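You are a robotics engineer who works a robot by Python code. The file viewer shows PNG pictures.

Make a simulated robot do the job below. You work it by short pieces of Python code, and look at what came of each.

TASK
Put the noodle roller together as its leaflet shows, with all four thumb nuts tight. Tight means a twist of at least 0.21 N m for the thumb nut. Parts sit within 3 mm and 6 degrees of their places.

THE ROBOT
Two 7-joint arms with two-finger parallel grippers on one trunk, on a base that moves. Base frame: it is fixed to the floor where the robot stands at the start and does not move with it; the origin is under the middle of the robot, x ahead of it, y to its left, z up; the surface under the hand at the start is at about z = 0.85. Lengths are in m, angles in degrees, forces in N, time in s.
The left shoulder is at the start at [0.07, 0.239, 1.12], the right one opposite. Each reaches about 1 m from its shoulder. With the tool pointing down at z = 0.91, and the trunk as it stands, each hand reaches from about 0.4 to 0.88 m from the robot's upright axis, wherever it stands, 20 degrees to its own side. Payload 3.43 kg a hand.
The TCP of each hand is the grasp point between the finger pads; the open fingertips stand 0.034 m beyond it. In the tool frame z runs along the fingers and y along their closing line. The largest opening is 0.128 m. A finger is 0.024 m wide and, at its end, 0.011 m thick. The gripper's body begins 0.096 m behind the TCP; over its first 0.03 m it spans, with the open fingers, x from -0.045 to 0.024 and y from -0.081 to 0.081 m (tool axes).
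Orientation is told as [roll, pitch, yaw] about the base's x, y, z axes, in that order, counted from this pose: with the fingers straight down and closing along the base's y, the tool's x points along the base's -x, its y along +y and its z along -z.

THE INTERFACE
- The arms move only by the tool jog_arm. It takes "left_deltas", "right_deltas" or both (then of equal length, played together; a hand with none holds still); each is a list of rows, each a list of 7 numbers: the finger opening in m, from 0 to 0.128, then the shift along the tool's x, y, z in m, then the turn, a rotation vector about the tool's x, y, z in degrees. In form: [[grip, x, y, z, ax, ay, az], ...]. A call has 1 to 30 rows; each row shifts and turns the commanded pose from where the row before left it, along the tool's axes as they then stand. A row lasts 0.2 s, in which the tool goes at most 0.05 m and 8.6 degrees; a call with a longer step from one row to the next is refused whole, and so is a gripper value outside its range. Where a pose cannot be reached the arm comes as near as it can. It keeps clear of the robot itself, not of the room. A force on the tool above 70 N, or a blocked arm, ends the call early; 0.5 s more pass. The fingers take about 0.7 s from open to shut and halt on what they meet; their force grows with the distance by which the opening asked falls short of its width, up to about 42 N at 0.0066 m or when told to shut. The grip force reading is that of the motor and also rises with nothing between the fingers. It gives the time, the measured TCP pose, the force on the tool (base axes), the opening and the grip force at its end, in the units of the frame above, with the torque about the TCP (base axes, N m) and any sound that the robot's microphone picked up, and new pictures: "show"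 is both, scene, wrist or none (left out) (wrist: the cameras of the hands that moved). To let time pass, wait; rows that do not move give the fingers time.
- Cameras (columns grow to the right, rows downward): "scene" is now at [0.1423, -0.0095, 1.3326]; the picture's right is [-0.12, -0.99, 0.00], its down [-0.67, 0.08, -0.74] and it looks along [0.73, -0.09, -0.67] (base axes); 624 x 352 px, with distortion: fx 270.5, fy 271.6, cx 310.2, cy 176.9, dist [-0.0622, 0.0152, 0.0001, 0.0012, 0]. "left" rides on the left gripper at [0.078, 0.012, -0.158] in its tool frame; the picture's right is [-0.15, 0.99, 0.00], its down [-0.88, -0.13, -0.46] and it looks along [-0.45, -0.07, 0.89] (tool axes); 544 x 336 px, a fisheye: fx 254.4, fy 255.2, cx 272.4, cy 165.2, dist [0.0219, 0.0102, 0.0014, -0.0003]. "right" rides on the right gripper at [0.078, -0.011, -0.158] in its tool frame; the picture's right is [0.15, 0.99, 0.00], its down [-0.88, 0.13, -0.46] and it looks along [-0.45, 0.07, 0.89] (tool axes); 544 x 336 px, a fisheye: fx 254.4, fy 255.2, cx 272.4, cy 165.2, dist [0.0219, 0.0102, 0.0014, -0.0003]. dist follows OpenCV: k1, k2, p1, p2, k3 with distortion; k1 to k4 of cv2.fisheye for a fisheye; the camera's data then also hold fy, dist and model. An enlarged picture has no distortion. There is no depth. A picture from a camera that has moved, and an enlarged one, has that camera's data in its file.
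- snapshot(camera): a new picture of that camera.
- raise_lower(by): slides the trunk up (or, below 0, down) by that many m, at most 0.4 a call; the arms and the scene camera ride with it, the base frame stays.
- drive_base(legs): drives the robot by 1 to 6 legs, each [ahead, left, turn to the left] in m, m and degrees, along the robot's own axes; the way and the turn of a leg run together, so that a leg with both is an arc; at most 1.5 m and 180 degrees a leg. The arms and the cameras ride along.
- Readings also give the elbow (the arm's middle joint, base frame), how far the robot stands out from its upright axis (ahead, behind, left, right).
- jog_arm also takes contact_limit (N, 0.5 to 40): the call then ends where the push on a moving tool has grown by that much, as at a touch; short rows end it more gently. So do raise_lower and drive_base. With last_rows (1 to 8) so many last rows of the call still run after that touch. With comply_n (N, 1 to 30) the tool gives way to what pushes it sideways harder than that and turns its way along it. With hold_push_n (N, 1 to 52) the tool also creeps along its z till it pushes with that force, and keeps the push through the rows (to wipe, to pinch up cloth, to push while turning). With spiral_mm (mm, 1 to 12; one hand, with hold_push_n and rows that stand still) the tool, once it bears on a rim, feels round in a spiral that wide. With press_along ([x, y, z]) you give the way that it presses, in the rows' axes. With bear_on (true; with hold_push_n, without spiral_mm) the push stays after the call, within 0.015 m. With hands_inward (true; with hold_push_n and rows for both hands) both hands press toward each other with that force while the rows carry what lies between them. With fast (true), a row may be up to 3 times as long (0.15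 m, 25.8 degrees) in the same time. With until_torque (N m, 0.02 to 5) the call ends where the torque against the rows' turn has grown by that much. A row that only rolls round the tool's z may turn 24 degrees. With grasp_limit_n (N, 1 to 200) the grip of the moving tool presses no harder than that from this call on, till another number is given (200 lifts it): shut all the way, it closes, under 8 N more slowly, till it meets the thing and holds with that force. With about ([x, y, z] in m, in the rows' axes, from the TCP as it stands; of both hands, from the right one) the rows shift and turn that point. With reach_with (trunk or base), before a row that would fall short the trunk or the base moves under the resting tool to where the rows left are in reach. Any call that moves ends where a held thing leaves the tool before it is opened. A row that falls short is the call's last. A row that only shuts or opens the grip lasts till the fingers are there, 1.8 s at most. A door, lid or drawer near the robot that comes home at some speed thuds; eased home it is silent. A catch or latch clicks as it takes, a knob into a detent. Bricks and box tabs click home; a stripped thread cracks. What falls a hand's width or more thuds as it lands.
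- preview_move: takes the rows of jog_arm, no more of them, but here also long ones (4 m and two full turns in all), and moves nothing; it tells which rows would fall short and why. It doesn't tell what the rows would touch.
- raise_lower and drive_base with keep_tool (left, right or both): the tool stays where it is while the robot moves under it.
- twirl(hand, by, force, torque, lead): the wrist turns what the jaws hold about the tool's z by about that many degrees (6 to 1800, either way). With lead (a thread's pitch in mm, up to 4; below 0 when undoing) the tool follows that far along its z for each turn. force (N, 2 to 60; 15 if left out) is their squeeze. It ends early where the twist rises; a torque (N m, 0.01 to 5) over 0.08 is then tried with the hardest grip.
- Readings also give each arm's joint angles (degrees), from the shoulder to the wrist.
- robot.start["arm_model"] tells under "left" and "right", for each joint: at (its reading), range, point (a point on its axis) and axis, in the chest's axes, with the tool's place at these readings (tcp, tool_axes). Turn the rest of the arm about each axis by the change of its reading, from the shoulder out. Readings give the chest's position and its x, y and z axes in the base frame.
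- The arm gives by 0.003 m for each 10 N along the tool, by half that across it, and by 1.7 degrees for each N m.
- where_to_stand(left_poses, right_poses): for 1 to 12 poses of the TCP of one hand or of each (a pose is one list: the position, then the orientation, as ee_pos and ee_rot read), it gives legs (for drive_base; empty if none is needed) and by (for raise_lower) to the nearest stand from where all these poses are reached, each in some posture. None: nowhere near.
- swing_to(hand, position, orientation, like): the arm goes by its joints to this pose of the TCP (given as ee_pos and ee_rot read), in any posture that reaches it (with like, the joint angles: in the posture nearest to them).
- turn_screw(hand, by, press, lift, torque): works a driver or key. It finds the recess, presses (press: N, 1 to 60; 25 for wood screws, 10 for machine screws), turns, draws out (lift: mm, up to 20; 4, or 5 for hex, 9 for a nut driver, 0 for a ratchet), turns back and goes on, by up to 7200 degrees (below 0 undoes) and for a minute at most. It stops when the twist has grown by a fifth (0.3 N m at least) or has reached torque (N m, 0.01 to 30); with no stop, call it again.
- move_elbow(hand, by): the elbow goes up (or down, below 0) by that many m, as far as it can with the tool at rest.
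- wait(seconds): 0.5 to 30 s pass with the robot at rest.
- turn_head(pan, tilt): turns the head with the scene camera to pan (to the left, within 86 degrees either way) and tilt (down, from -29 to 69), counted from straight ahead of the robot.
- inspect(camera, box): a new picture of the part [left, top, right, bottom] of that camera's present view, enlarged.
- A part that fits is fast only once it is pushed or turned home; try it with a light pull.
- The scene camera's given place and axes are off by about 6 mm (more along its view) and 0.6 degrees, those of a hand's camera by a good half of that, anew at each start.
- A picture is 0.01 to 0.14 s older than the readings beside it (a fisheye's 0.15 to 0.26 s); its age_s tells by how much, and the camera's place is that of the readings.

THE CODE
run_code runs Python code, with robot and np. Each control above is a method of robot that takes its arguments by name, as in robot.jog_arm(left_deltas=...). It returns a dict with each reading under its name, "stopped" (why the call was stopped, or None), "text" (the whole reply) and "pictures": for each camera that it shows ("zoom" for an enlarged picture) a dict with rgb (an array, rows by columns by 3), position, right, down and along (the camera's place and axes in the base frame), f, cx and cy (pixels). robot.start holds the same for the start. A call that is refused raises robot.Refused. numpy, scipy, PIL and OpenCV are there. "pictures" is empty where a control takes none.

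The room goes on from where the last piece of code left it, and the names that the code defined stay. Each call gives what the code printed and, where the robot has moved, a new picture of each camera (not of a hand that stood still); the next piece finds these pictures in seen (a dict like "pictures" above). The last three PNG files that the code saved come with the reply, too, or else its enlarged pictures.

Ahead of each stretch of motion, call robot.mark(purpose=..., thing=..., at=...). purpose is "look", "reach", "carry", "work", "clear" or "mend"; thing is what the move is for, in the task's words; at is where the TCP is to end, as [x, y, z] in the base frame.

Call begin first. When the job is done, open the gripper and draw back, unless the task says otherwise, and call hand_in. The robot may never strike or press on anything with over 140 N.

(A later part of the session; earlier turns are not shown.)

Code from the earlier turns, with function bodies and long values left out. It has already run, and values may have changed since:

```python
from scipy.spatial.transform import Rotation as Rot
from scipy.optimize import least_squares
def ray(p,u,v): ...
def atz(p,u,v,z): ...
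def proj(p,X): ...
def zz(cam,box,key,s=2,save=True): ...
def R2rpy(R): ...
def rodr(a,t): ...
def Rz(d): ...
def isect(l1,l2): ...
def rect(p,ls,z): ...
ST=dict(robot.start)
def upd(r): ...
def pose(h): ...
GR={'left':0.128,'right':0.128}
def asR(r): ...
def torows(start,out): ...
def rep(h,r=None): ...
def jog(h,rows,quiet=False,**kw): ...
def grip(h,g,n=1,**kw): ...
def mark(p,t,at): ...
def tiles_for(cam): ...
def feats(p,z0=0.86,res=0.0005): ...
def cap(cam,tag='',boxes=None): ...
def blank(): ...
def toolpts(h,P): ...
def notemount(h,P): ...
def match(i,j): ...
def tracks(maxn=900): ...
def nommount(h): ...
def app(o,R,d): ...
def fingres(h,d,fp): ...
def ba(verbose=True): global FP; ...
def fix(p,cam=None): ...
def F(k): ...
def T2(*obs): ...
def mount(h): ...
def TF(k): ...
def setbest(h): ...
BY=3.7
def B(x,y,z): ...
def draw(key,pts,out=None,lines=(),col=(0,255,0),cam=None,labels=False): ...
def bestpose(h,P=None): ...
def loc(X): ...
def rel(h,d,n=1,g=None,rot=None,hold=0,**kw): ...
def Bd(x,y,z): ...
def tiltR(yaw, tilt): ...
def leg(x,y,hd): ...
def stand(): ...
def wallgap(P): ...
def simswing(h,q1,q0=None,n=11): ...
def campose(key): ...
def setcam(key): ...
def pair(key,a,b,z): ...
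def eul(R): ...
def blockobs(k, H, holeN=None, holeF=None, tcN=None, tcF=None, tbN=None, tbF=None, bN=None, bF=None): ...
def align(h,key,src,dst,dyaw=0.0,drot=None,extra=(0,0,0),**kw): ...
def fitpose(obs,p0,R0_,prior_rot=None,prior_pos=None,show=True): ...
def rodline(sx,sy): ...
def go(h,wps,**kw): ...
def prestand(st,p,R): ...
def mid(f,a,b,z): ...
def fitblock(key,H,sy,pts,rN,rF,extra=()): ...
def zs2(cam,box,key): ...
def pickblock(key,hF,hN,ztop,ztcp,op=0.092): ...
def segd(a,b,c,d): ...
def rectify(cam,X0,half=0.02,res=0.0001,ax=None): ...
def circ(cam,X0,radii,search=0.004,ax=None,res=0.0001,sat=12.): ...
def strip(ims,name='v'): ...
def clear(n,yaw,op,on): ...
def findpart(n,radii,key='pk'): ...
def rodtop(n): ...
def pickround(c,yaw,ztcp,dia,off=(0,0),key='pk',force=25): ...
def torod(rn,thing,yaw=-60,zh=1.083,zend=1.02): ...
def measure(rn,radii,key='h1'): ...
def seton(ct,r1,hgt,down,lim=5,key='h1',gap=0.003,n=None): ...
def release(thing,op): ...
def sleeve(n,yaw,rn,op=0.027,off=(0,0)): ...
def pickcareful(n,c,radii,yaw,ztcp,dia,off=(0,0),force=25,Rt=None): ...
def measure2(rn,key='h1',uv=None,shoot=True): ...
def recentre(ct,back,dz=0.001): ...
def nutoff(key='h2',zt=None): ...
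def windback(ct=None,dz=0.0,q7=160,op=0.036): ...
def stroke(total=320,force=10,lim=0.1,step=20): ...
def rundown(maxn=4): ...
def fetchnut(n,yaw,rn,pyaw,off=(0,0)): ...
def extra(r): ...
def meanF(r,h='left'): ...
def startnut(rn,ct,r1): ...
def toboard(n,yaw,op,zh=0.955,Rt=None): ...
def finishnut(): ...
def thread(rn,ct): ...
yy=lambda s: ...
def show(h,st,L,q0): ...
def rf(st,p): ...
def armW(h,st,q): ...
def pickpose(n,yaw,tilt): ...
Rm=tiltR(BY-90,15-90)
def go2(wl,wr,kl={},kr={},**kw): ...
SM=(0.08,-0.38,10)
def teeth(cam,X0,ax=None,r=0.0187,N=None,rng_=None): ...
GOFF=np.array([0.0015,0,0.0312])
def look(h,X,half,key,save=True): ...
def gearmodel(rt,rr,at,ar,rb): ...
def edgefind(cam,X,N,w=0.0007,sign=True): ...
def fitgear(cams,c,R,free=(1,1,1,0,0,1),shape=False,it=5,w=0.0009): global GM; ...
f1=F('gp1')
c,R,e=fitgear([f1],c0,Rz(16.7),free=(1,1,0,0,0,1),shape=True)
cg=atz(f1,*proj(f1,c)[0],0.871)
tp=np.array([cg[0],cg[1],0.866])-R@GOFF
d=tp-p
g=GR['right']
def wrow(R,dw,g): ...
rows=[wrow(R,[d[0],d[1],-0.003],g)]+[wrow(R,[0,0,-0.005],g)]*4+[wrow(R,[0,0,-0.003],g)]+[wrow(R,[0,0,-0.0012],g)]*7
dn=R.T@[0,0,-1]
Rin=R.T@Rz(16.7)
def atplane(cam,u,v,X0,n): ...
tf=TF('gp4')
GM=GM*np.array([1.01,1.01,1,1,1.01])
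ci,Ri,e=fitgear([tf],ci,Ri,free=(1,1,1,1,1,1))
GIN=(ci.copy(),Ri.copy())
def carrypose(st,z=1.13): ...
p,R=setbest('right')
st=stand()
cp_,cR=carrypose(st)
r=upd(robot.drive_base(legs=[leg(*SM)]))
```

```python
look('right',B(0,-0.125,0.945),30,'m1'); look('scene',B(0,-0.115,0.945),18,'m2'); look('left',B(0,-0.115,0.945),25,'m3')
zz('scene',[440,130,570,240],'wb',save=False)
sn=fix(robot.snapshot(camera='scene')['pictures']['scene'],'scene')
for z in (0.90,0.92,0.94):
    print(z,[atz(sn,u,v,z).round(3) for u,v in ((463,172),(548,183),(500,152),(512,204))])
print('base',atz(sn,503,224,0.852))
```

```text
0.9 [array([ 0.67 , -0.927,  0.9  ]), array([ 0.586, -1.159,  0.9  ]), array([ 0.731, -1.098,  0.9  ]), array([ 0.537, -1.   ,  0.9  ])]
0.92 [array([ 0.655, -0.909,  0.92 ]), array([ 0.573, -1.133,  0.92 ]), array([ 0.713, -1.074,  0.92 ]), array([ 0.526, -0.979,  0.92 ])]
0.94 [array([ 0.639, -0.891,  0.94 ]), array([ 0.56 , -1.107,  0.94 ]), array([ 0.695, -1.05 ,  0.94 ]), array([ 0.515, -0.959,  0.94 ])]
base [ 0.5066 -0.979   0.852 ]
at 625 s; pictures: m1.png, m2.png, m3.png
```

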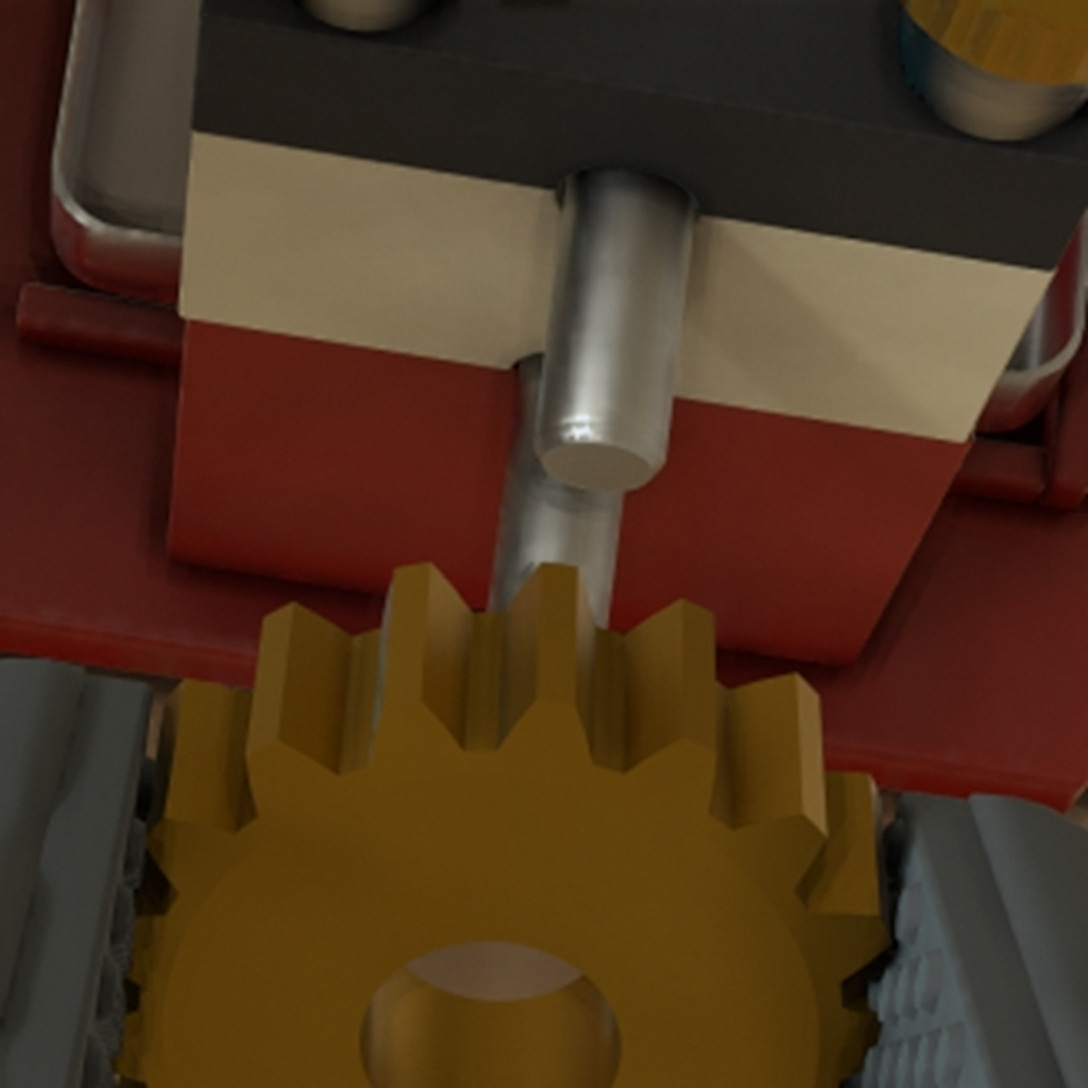

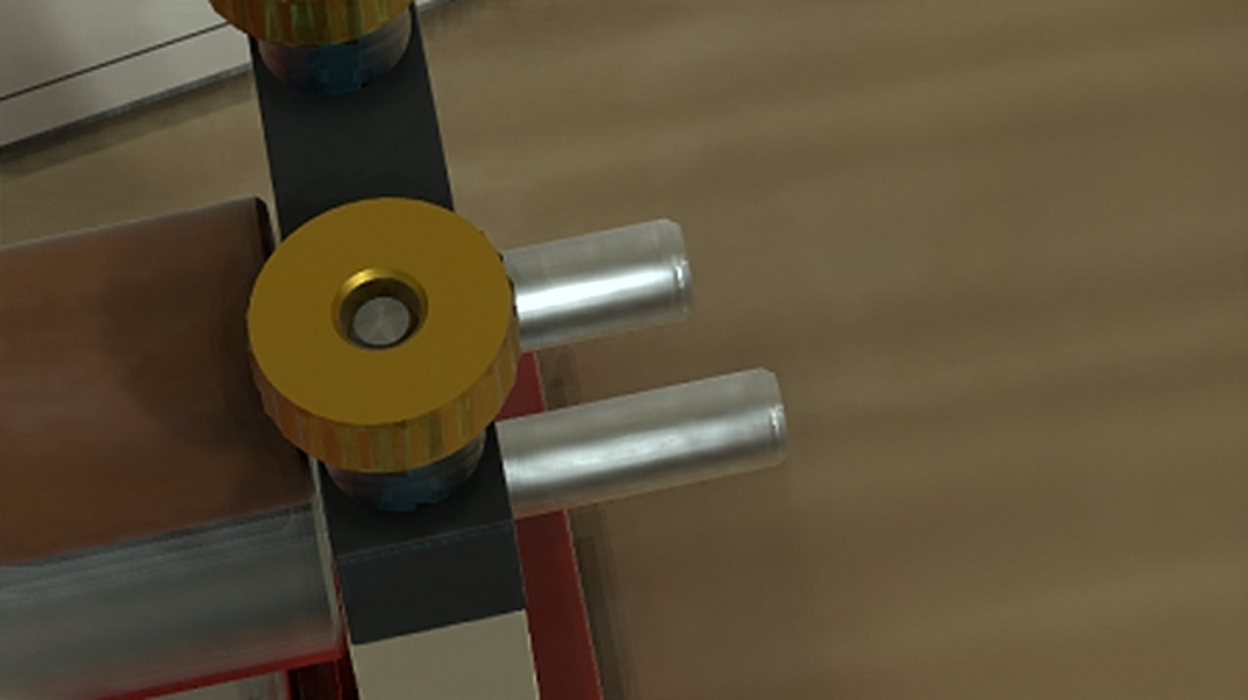

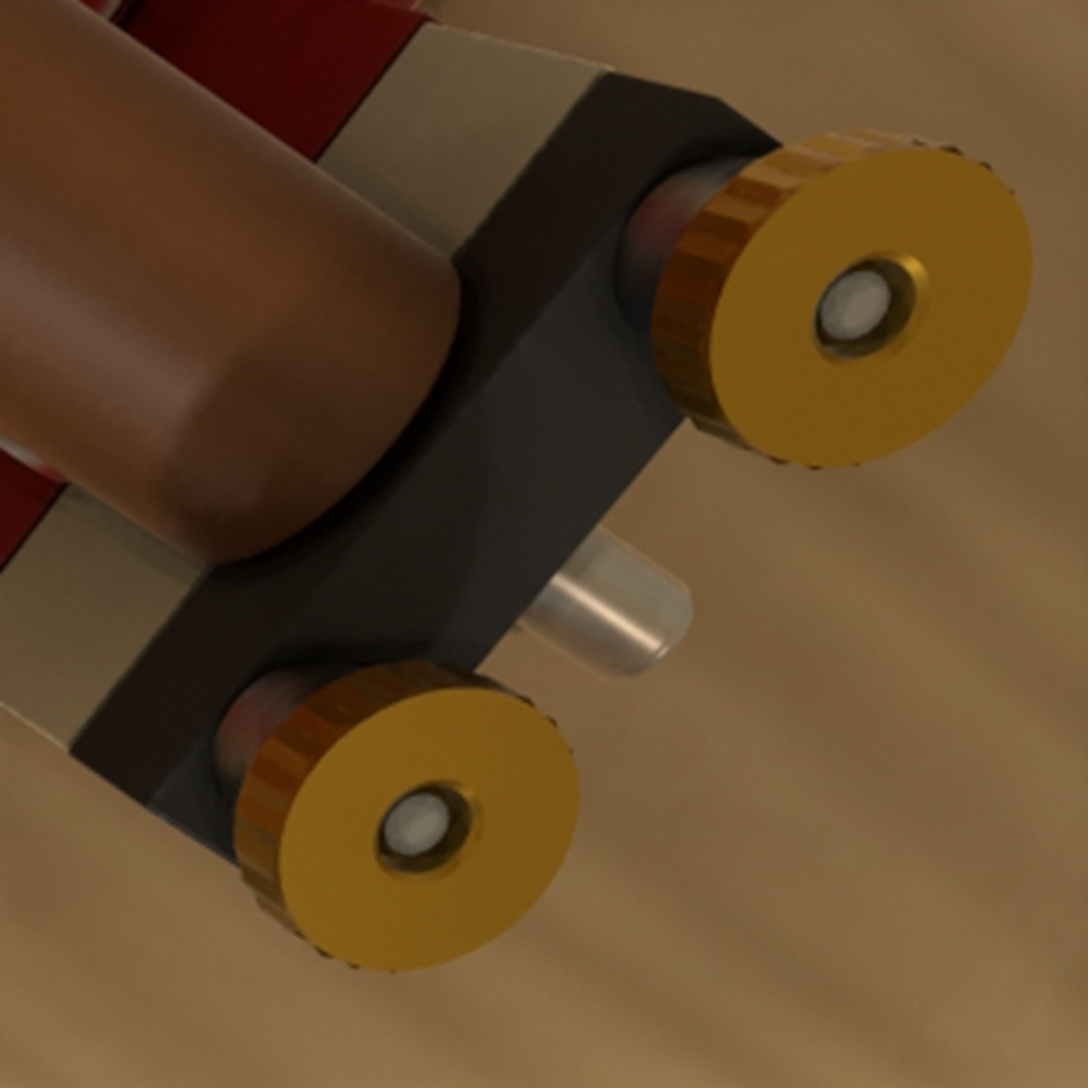

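```python
U,e=T2(('m1',597,466),('m2',685.5,266)); print(U,loc(U),e)
n=Bd(1,0,0); Lo=atplane(F('m2'),780.5,415.5,U,n); print(Lo,loc(Lo))
# block face corners
for nm,uv in (('cream top L',(193,131)),('cream top R',(1053,270)),('cream bot L',(181,317)),('cream bot R',(965,441))):
    print(nm,loc(atplane(F('m1'),*uv,B(0,-0.0954,0),Bd(0,1,0))))
print('corner',loc(T2(('m1',193,131),('m2',524,610))[0]))
a=atplane(F('m2'),497,421+0,U,n); b=atplane(F('m2'),762,369,U,n); print('lower top edge',loc(a),loc(b))
look('right',toolpts('right',GIN[0])[0],50,'gp5',save=False); ci,Ri,e=fitgear([TF('gp5')],*GIN,free=(1,1,1,1,1,1)); print(ci,e,Ri[:,2]); GIN=(ci,Ri)
def gearpose(X,Gin=None,roll=0.):
    """tool pose that puts the gear's back-face centre at X with its axis along the shaft"""
    ci,Ri=Gin or GIN; d=-Ri[:,2]; a=Rm@d; b=Bd(0,1,0); v=np.cross(a,b); R=Rot.from_rotvec(v).as_matrix()@Rm
    R=rodr(b,np.radians(roll))@R
    return np.array(X)-R@ci,R
tp,Rt=gearpose(Lo+Bd(0,-0.052,0)); print(tp,R2rpy(Rt))
setbest('right'); go('right',[(tp+Bd(0,-0.015,0.05),Rt),(tp,Rt)],pv=True)
```

```text
[ 0.5457 -0.4002  0.9605] [ 0.0018 -0.1217  0.9605] [0.5, 0.5]
[ 0.5463 -0.4103  0.9216] [ 0.0018 -0.1319  0.9216]
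cream top L [-0.0381 -0.0954  0.9611]
cream top R [ 0.0415 -0.0954  0.9613]
cream bot L [-0.0378 -0.0954  0.924 ]
cream bot R [ 0.0417 -0.0954  0.9243]
corner [-0.0384 -0.0955  0.9605]
lower top edge [ 0.0018 -0.0973  0.934 ] [ 0.0018 -0.1301  0.9334]
[-0.0013 -0.      0.0256] 0.47689149599447767 [-0.2658 -0.0007 -0.964 ]
[ 0.5513 -0.4865  0.9297] [ -0.0005  74.5872 -86.2605]
8 every row is in reach
at 625 s; pictures: scene, 812_zoom.png
```

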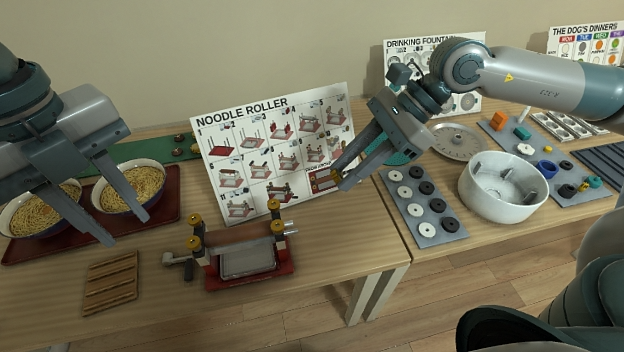

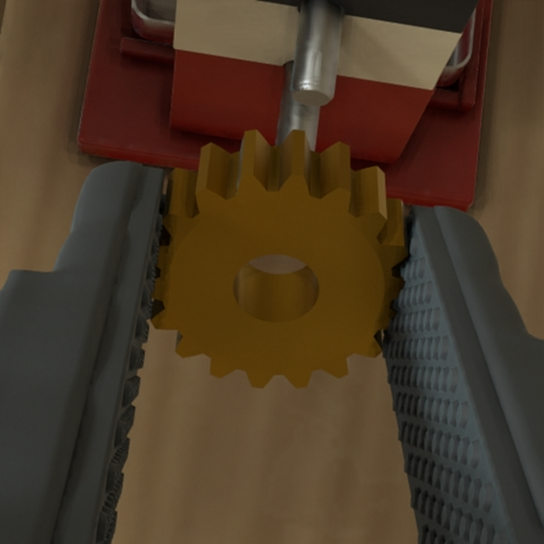

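```python
Lo=B(0.0012,-0.1319,0.9232)
tp,Rt=gearpose(Lo+Bd(0,-0.060,0))
go('right',[(tp+Bd(0,-0.012,0.05),Rt),(tp,Rt)],speed=0.035,rs=6)
look('right',B(0,-0.14,0.93),50,'m4'); look('scene',B(0,-0.155,0.93),26,'m5'); print(campose('m4')[0],R2rpy(campose('m4')[1]))
```

```text
right t 627.7 pos [0.5501, -0.4952, 0.9315] rot [0.2, 74.6, -86.1] F [-0.6, -0.3, -0.4] T [0.01, 0.01, 0.01] open 0.0356 gf 31.7 
   q [34.1, 67.5, -70.0, 111.5, -27.4, 35.1, -106.7] elbow [0.3758, -0.9609, 1.1372] stopped None
   TEXT: ["right joints allow a turn about the tool's z of: [330.0, -100.0]"]
[ 0.5497 -0.4946  0.9308] [  0.3072  74.655  -85.9554]
at 628 s; pictures: scene, right, m4.png, m5.png
```

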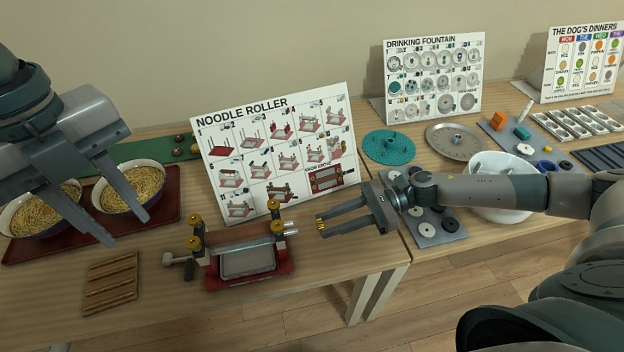

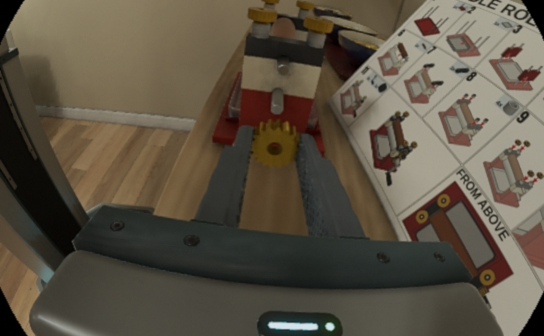

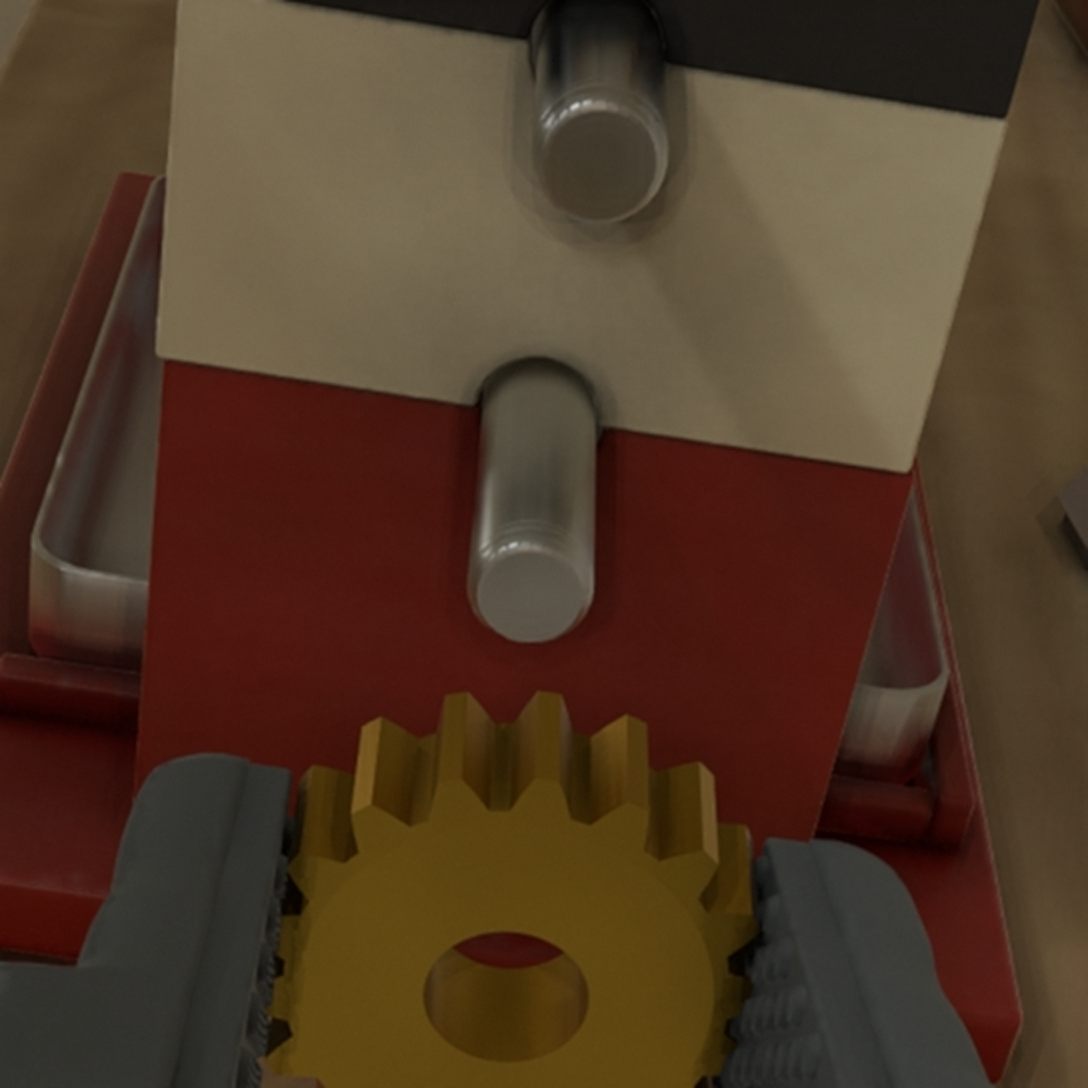

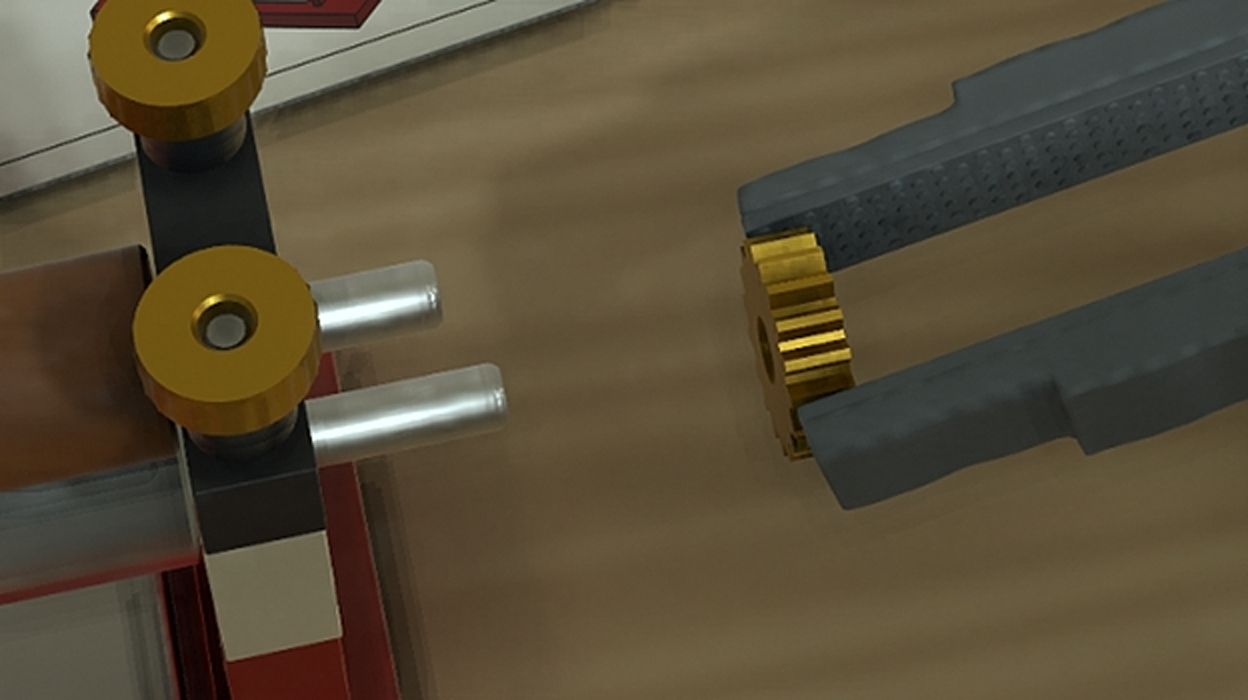

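```python
def tri_off(obs,X0):
    """obs: (key, world offset, (u,v)) ; returns X"""
    f=lambda x: np.concatenate([(proj(F(k),np.array(X0)+x*1e-3+o)[0]-uv)/F(k)['f']*np.linalg.norm(F(k)['position']-np.array(X0))*1e3 for k,o,uv in obs])
    s=least_squares(f,np.zeros(3)); return np.array(X0)+s.x*1e-3,s.fun.round(2)
z3=np.zeros(3); AY=Bd(0,1,0)
Lo2,e=tri_off([('m4',z3,(530.5,599)),('m5',z3,(503.5,391))],Lo); print('lower',loc(Lo2),e)
Up2,e=tri_off([('m4',z3,(601,163.5)),('m5',z3,(437.5,291))],U); print('upper',loc(Up2),e)
Gb,e=tri_off([('m4',z3,(506.5,996)),('m5',AY*0.0117,(766.5,349))],Lo+Bd(0,-0.06,0)); print('gear back',loc(Gb),e)
p,R=campose('m4'); print('gear by in-hand',loc(p+R@GIN[0]), 'axis',loc(B(0,0,0)-R@GIN[1][:,2]))
f4=F('m4')
ax=np.c_[Bd(1,0,0),Bd(0,0,1),Bd(0,-1,0)]
c,sc,im=circ(f4,Lo2,[0.0049],search=0.0015,ax=ax); print(loc(c),sc); c2,sc,im2=circ(f4,Up2,[0.0049],search=0.0015,ax=ax); print(loc(c2),sc); strip([im,im2])
C4=[atplane(f4,*uv,B(0,-0.0954,0),AY) for uv in ((157,356),(909,471),(1003,119))]; print([loc(x) for x in C4])
print('shaft base mid',loc(atplane(f4,539.5,416,B(0,-0.0954,0),AY)))
```

```text
lower [ 0.0007 -0.1324  0.9238] [ 0.73 -0.3   0.32  0.72]
upper [ 0.0006 -0.1224  0.9611] [ 0.6  -0.24  0.23  0.64]
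gear back [-0.0004 -0.192   0.923 ] [-0.07  0.03 -0.04 -0.07]
gear by in-hand [-0.0003 -0.1919  0.9227] axis [-0.0001  1.      0.0012]
[-0.0001 -0.1324  0.9236] 2.6622188091278076
[-0.0001 -0.1224  0.9607] 2.4223408699035645
[array([-0.0399, -0.0954,  0.9238]), array([ 0.0396, -0.0954,  0.924 ]), array([ 0.0391, -0.0954,  0.961 ])]
shaft base mid [ 0.0001 -0.0954  0.9238]
at 628 s; pictures: v.png
```

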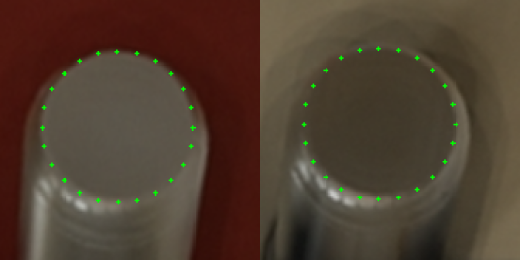

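```python
p,R=setcam('m4')
go('right',[(p+Bd(0.0005,0.020,0.0011),R),(p+Bd(0.0005,0.0445,0.0011),R)],speed=0.015)
look('right',B(0,-0.12,0.93),50,'m6'); look('scene',B(0,-0.135,0.925),14,'m7'); print(loc(campose('m6')[0]+campose('m6')[1]@GIN[0]),R2rpy(campose('m6')[1]))
```

```text
right t 629.1 pos [0.5478, -0.4514, 0.9339] rot [0.1, 74.6, -86.2] F [0.0, 0.5, -1.1] T [-0.02, 0.02, -0.01] open 0.0356 gf 32.3 
   q [37.4, 63.5, -73.0, 113.6, -32.5, 29.6, -100.6] elbow [0.3937, -0.944, 1.1223] stopped None
   TEXT: ["right joints allow a turn about the tool's z of: [340.0, -100.0]"]
[ 0.0011 -0.1487  0.9248] [ -0.035   74.58   -86.2324]
at 629 s; pictures: scene, right, m6.png, m7.png
```

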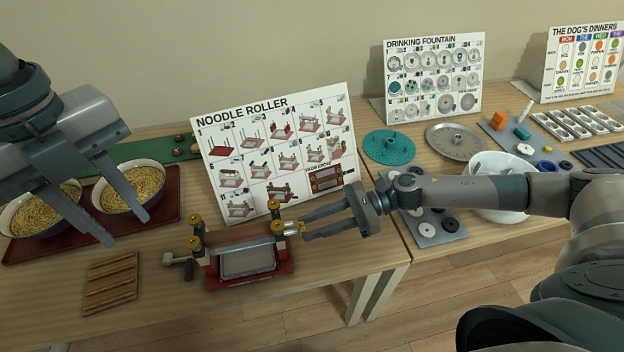

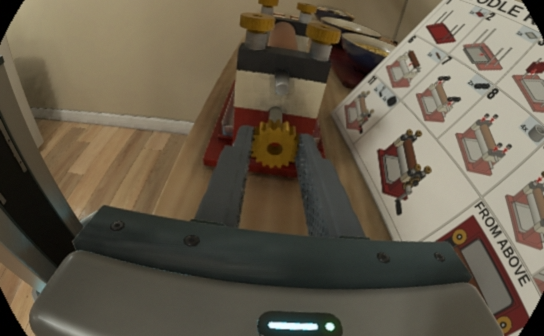

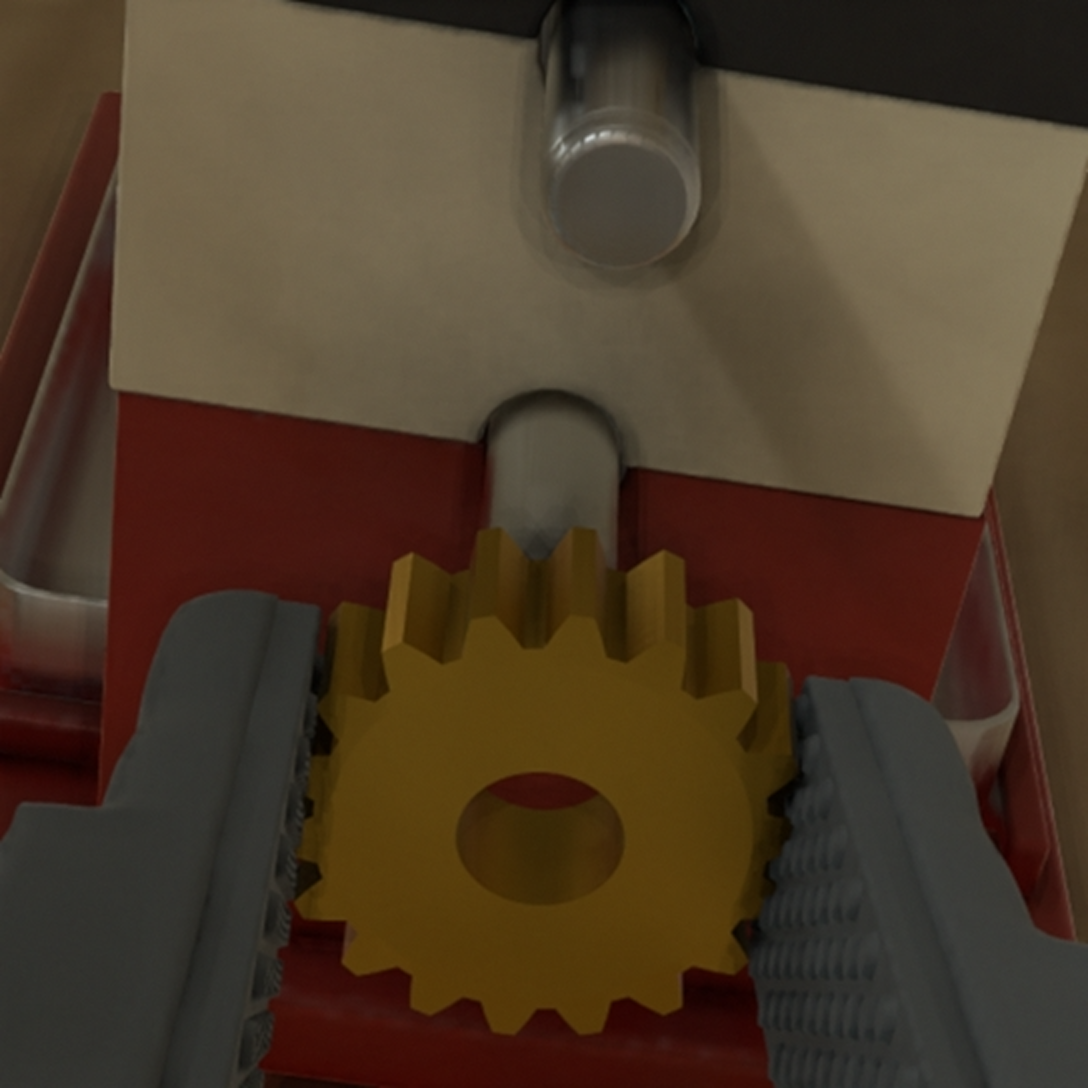

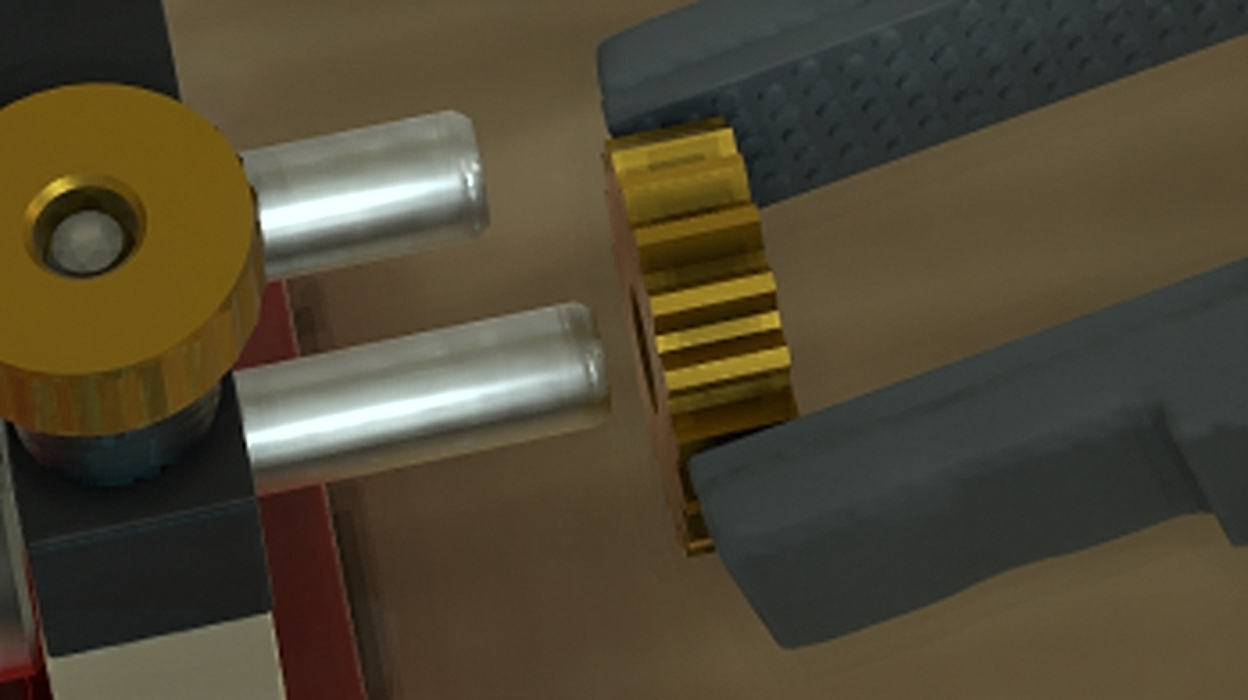

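```python
f6=F('m6'); c2,sc,im2=circ(f6,Up2,[0.0049],search=0.002,ax=ax); print('upper',loc(c2),sc,'base',loc(atplane(f6,553.5,454,B(0,-0.0954,0),AY)))
p,R=setcam('m6'); g=loc(p+R@GIN[0]); tgt=loc(c2)-[0,0,0.0371]; d=tgt-g; print(d)
dx,dz=d[0],d[2]*0.7
assert abs(dx)<0.002 and abs(dz)<0.002
G=GR['right']
rows=[wrow(R,Bd(dx,0.002,dz),G)]+[wrow(R,Bd(0,0.0015,0),G)]*4+[wrow(R,Bd(0,0.004,0),G)]*7+[wrow(R,Bd(0,0.0015,0),G)]*7
r=jog('right',rows,contact_limit=5)
look('right',B(0,-0.11,0.93),50,'m8'); look('scene',B(0,-0.11,0.925),16,'m9'); print(loc(campose('m8')[0]+campose('m8')[1]@GIN[0]))
```

```text
upper [ 0.0004 -0.1224  0.9631] 2.0673983097076416 base [ 0.0004 -0.0954  0.9264]
[-0.0007  0.0263  0.0012]
right t 632.9 pos [0.5445, -0.4105, 0.9328] rot [0.3, 74.5, -86.1] F [2.5, 0.9, 0.3] T [0.01, -0.03, -0.06] open 0.0356 gf 31.9 
   q [40.5, 59.6, -76.6, 115.2, -37.2, 24.2, -95.4] elbow [0.4151, -0.9225, 1.1124] stopped stopped in row 17 (right hand): the force on the tool changed by as much as was asked; the commanded pose now lies on the row's line, as far along as the tool got
   TEXT: ["right joints allow a turn about the tool's z of: [350.0, -100.0]", "stopped in row 17 (right hand): the force on the tool changed by as much as was asked; the commanded pose now lies on the row's line, as far along as the tool got"]
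[-0.0002 -0.1078  0.9259]
at 633 s; pictures: scene, right, m8.png, m9.png
```

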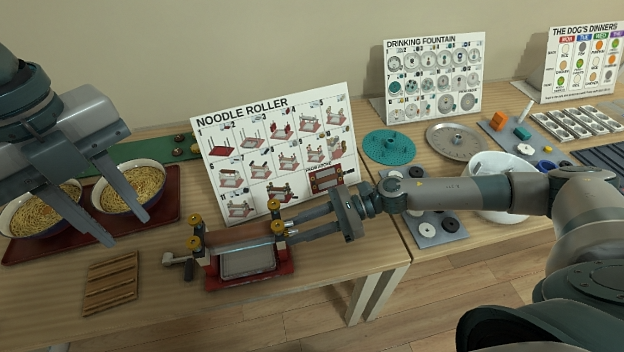

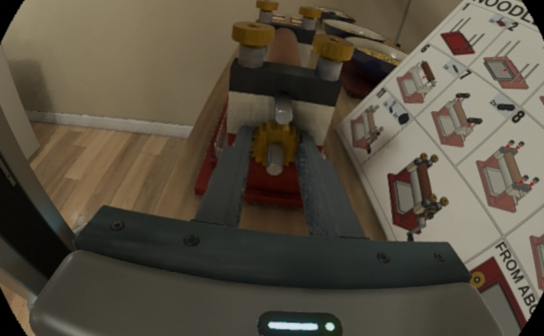

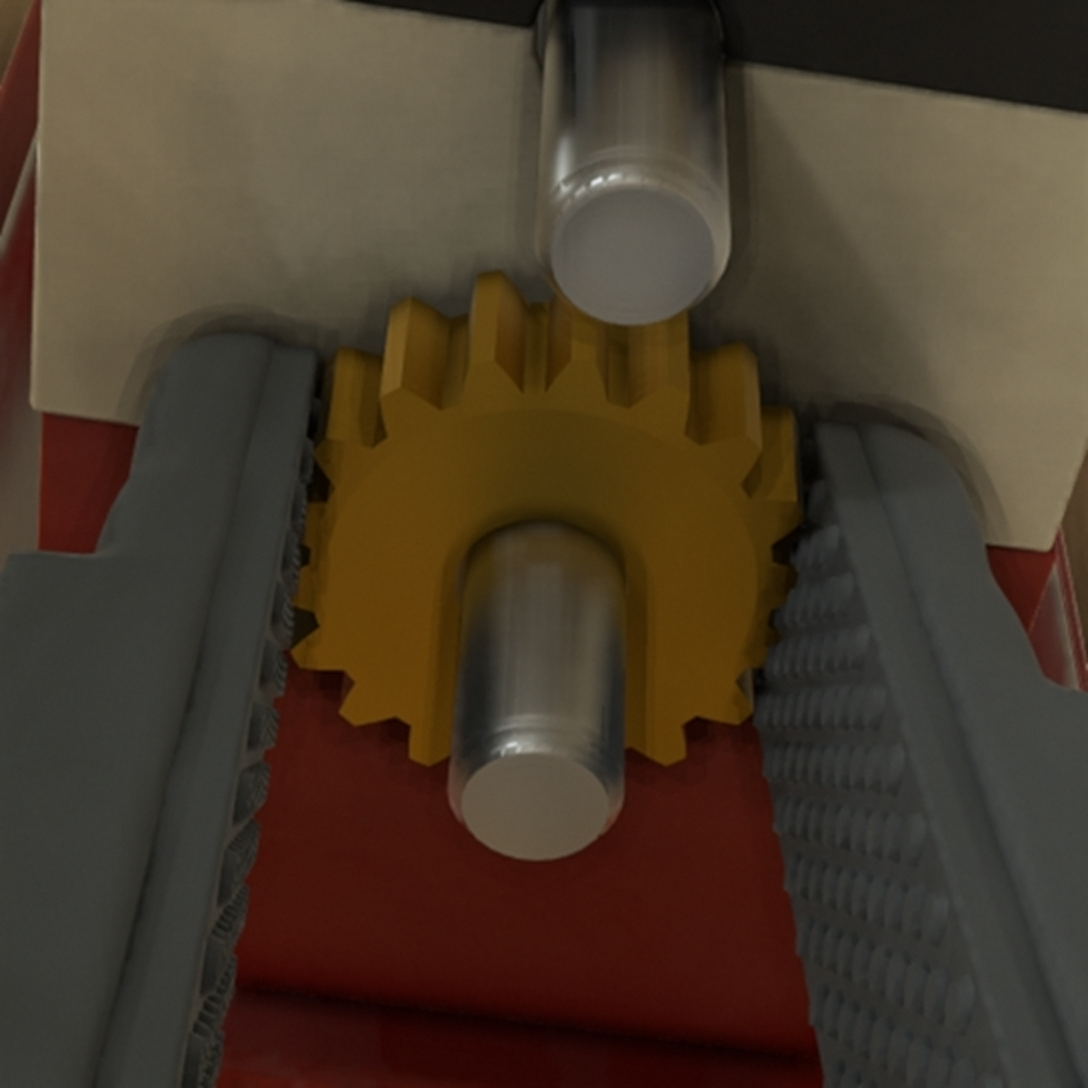

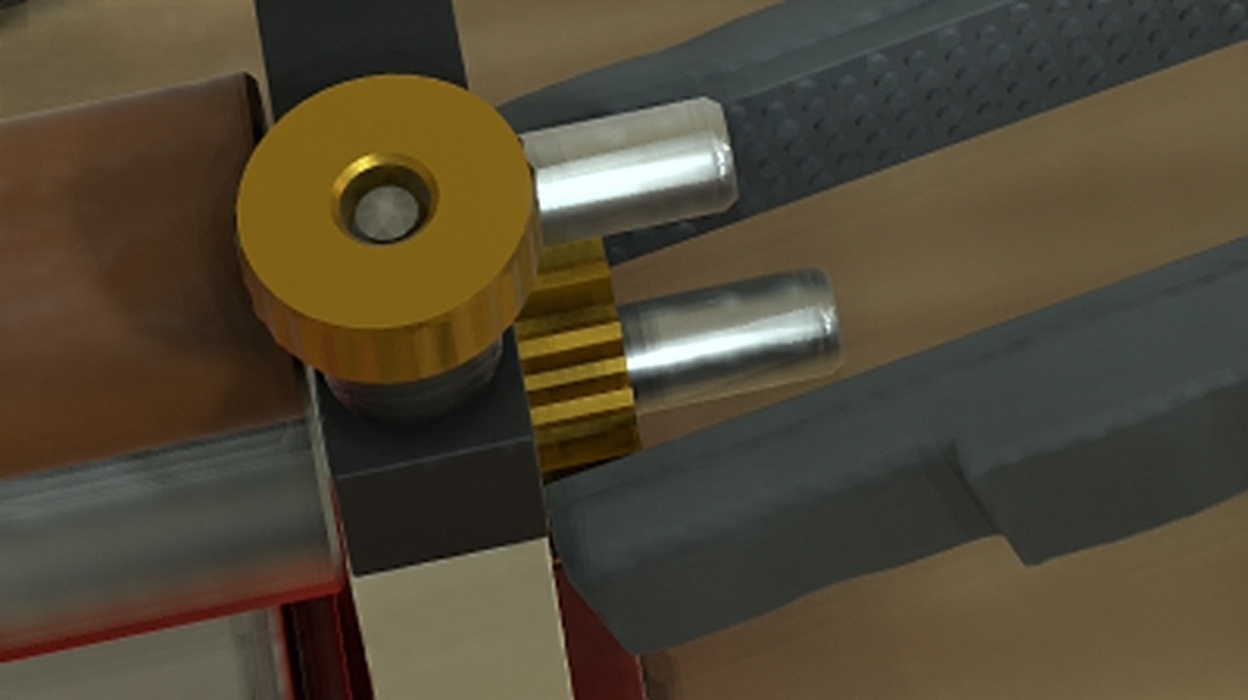

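```python
def clearup(thing,op,back=0.05):
    p,R=setbest('right'); st=stand(); cp_,cR=carrypose(st); mark('clear',thing,cp_)
    grip('right',op,quiet=True)
    return go('right',[(p+Bd(0,-back,0.004),None),(cp_,cR)],speed=0.038,blend=0.025)
clearup('gear',0.052)
look('right',B(0,-0.11,0.935),35,'m10'); look('scene',B(0,-0.11,0.925),16,'m11')
```

```text
right t 636.3 pos [0.534, -0.5158, 1.1321] rot [0.0, 39.7, -85.9] F [-1.0, -0.2, -0.6] T [0.03, -0.05, 0.0] open 0.0516 gf 0.0 
   q [88.0, 74.0, -82.7, 135.6, -70.3, 57.6, -26.3] elbow [0.4072, -0.9778, 1.2892] stopped None
   TEXT: ["right joints allow a turn about the tool's z of: [200.0, -140.0]"]
at 636 s; pictures: scene, right, m10.png, m11.png
```

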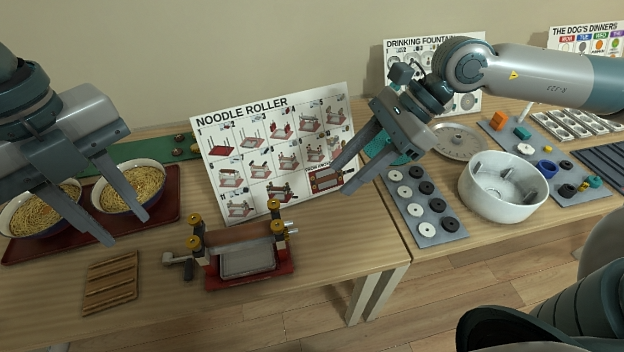

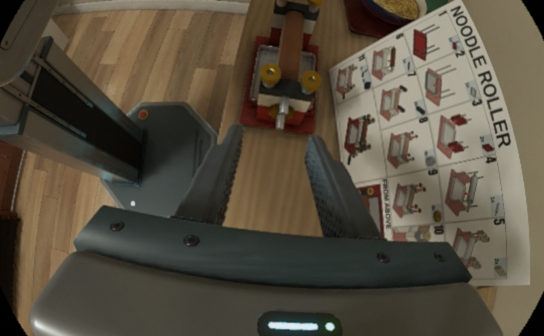

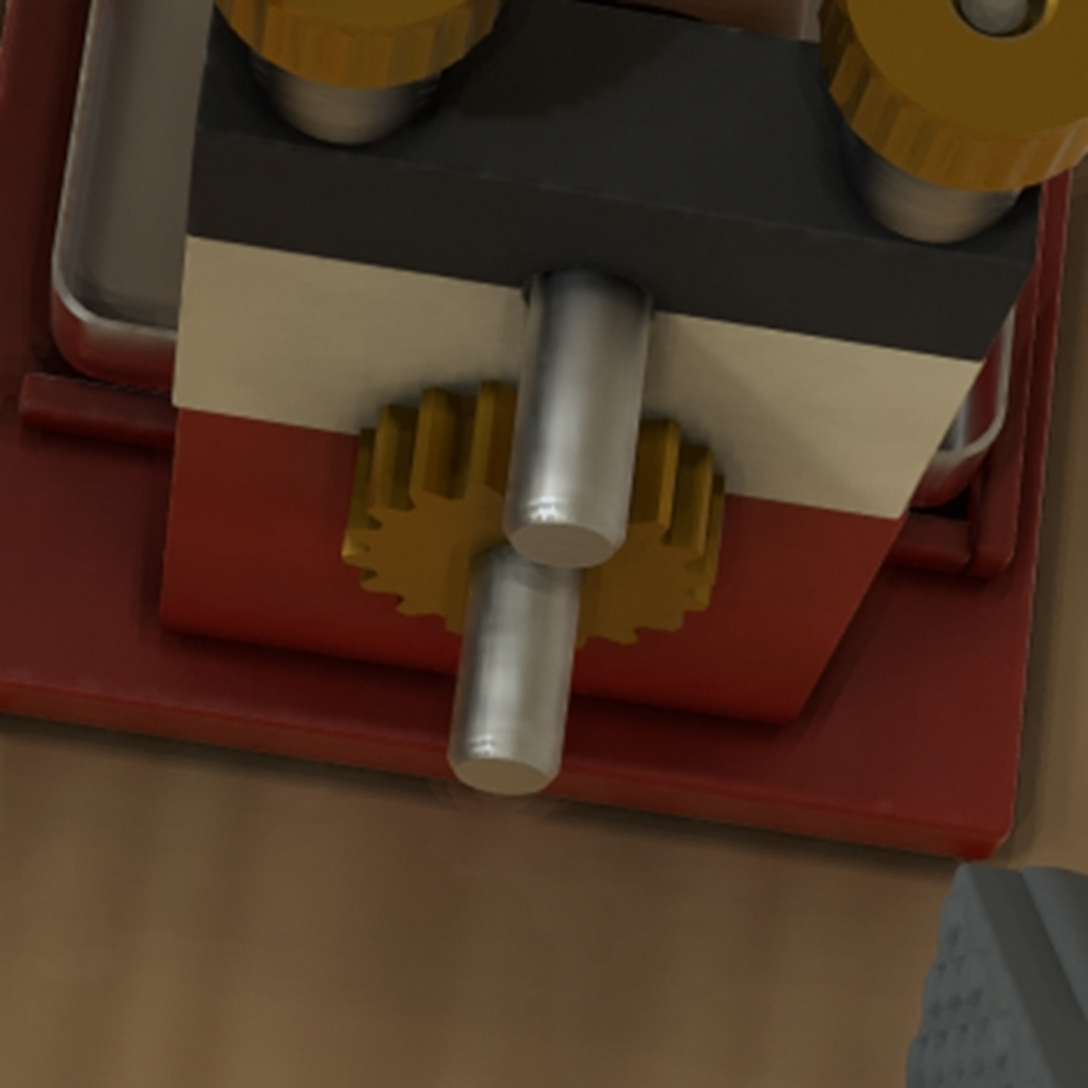

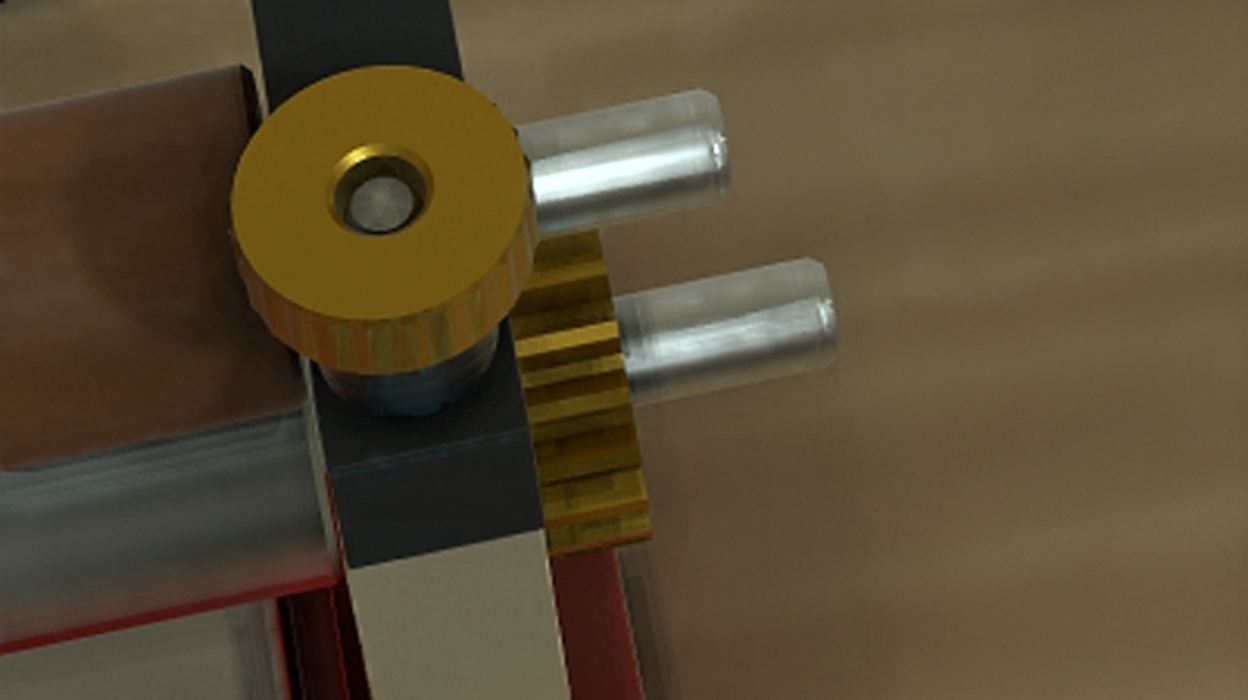

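```python
f=F('m10'); Rb=np.c_[Bd(1,0,0),Bd(0,0,1),Bd(0,-1,0)]
e0=atplane(f,504,776,B(0,-0.1324,0),AY); cg0=e0+AY*0.025; print(loc(e0))
for uv in ((342,555),(359,585),(398,610),(420,488),(374,512),(657,531),(696,557),(707,607),(632,641)):
    q=atplane(f,*uv,cg0,AY)-cg0; print(uv,round(np.hypot(q@Rb[:,0],q[2])*1e3,1),round(np.degrees(np.arctan2(q[2],q@Rb[:,0]))%20,1))
for ph in (0,7,14):
    c,R_,e=fitgear([f],cg0,Rb@Rz(ph),free=(1,0,1,0,0,1)); print(ph,loc(c),round(np.degrees(np.arctan2(R_[2,0],R_[:,0]@Rb[:,0]))%20,1),e)
im,_=rectify(f,cg0,0.025,0.0001,np.c_[Bd(1,0,0),Bd(0,0,-1),Bd(0,1,0)]); strip([np.clip(im*1.5,0,255).astype(np.uint8)])
```

```text
[-0.0013 -0.1324  0.9319]
(342, 555) 20.9 19.5
(359, 585) 22.2 19.3
(398, 610) 22.7 17.1
(420, 488) 17.9 17.4
(374, 512) 17.9 4.4
(657, 531) 16.0 2.0
(696, 557) 17.8 19.6
(707, 607) 21.0 3.6
(632, 641) 22.5 7.9
0 [-0.001  -0.1074  0.9315] 17.3 0.39055760801770967
7 [-0.0012 -0.1074  0.9317] 8.2 0.35681358686226833
14 [-0.0013 -0.1074  0.9317] 12.8 0.3456811550657145
at 636 s; pictures: v.png
```

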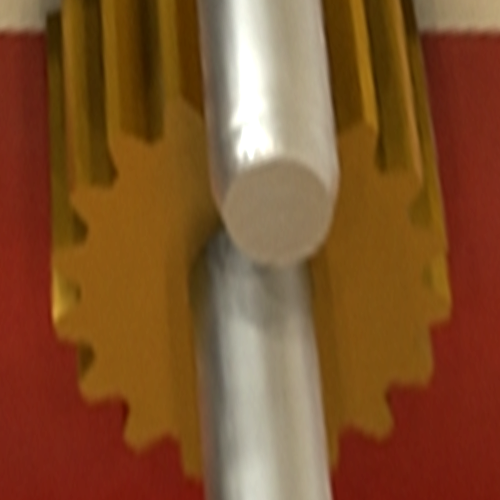

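```python
BZ=0.8578
c2=atz(F('gp1'),*proj(F('gp1'),c if False else np.array([0.9087,0.5054,0.8717]))[0],0.8695)
g2=np.array([0.9113,0.5067,0.8695])
Rg=tiltR(16.8,15); tp=np.array([g2[0],g2[1],BZ+0.0065])-Rg@GOFF
mark('reach','gear',tp)
r=upd(robot.drive_base(legs=[leg(0.28,0.08,40)])); print(ST['robot x, y, heading'],ST['stopped'],extra(r))
p,R=setbest('right')
go('right',[(tp+[-0.02,-0.05,0.14],Rot.from_matrix(np.array([R,Rg])).mean(weights=[.1,.9]).as_matrix()),(tp+[0,0,0.028],Rg)],speed=0.042,grip=0.050)
look('right',g2,50,'gp1b')
```

```text
[0.2716, 0.0833, 39.7] None []
right t 644.5 pos [0.9057, 0.5051, 0.9222] rot [0.0, -14.9, 16.9] F [-0.4, -0.1, -0.4] T [0.01, 0.0, -0.01] open 0.0507 gf 0.0 
   q [83.9, 14.2, -101.9, 70.2, -106.6, 73.2, -95.8] elbow [0.8501, 0.1557, 1.2367] stopped None
   TEXT: ["right joints allow a turn about the tool's z of: [300.0, -70.0]"]
at 645 s; pictures: scene, right, left, gp1b.png
```

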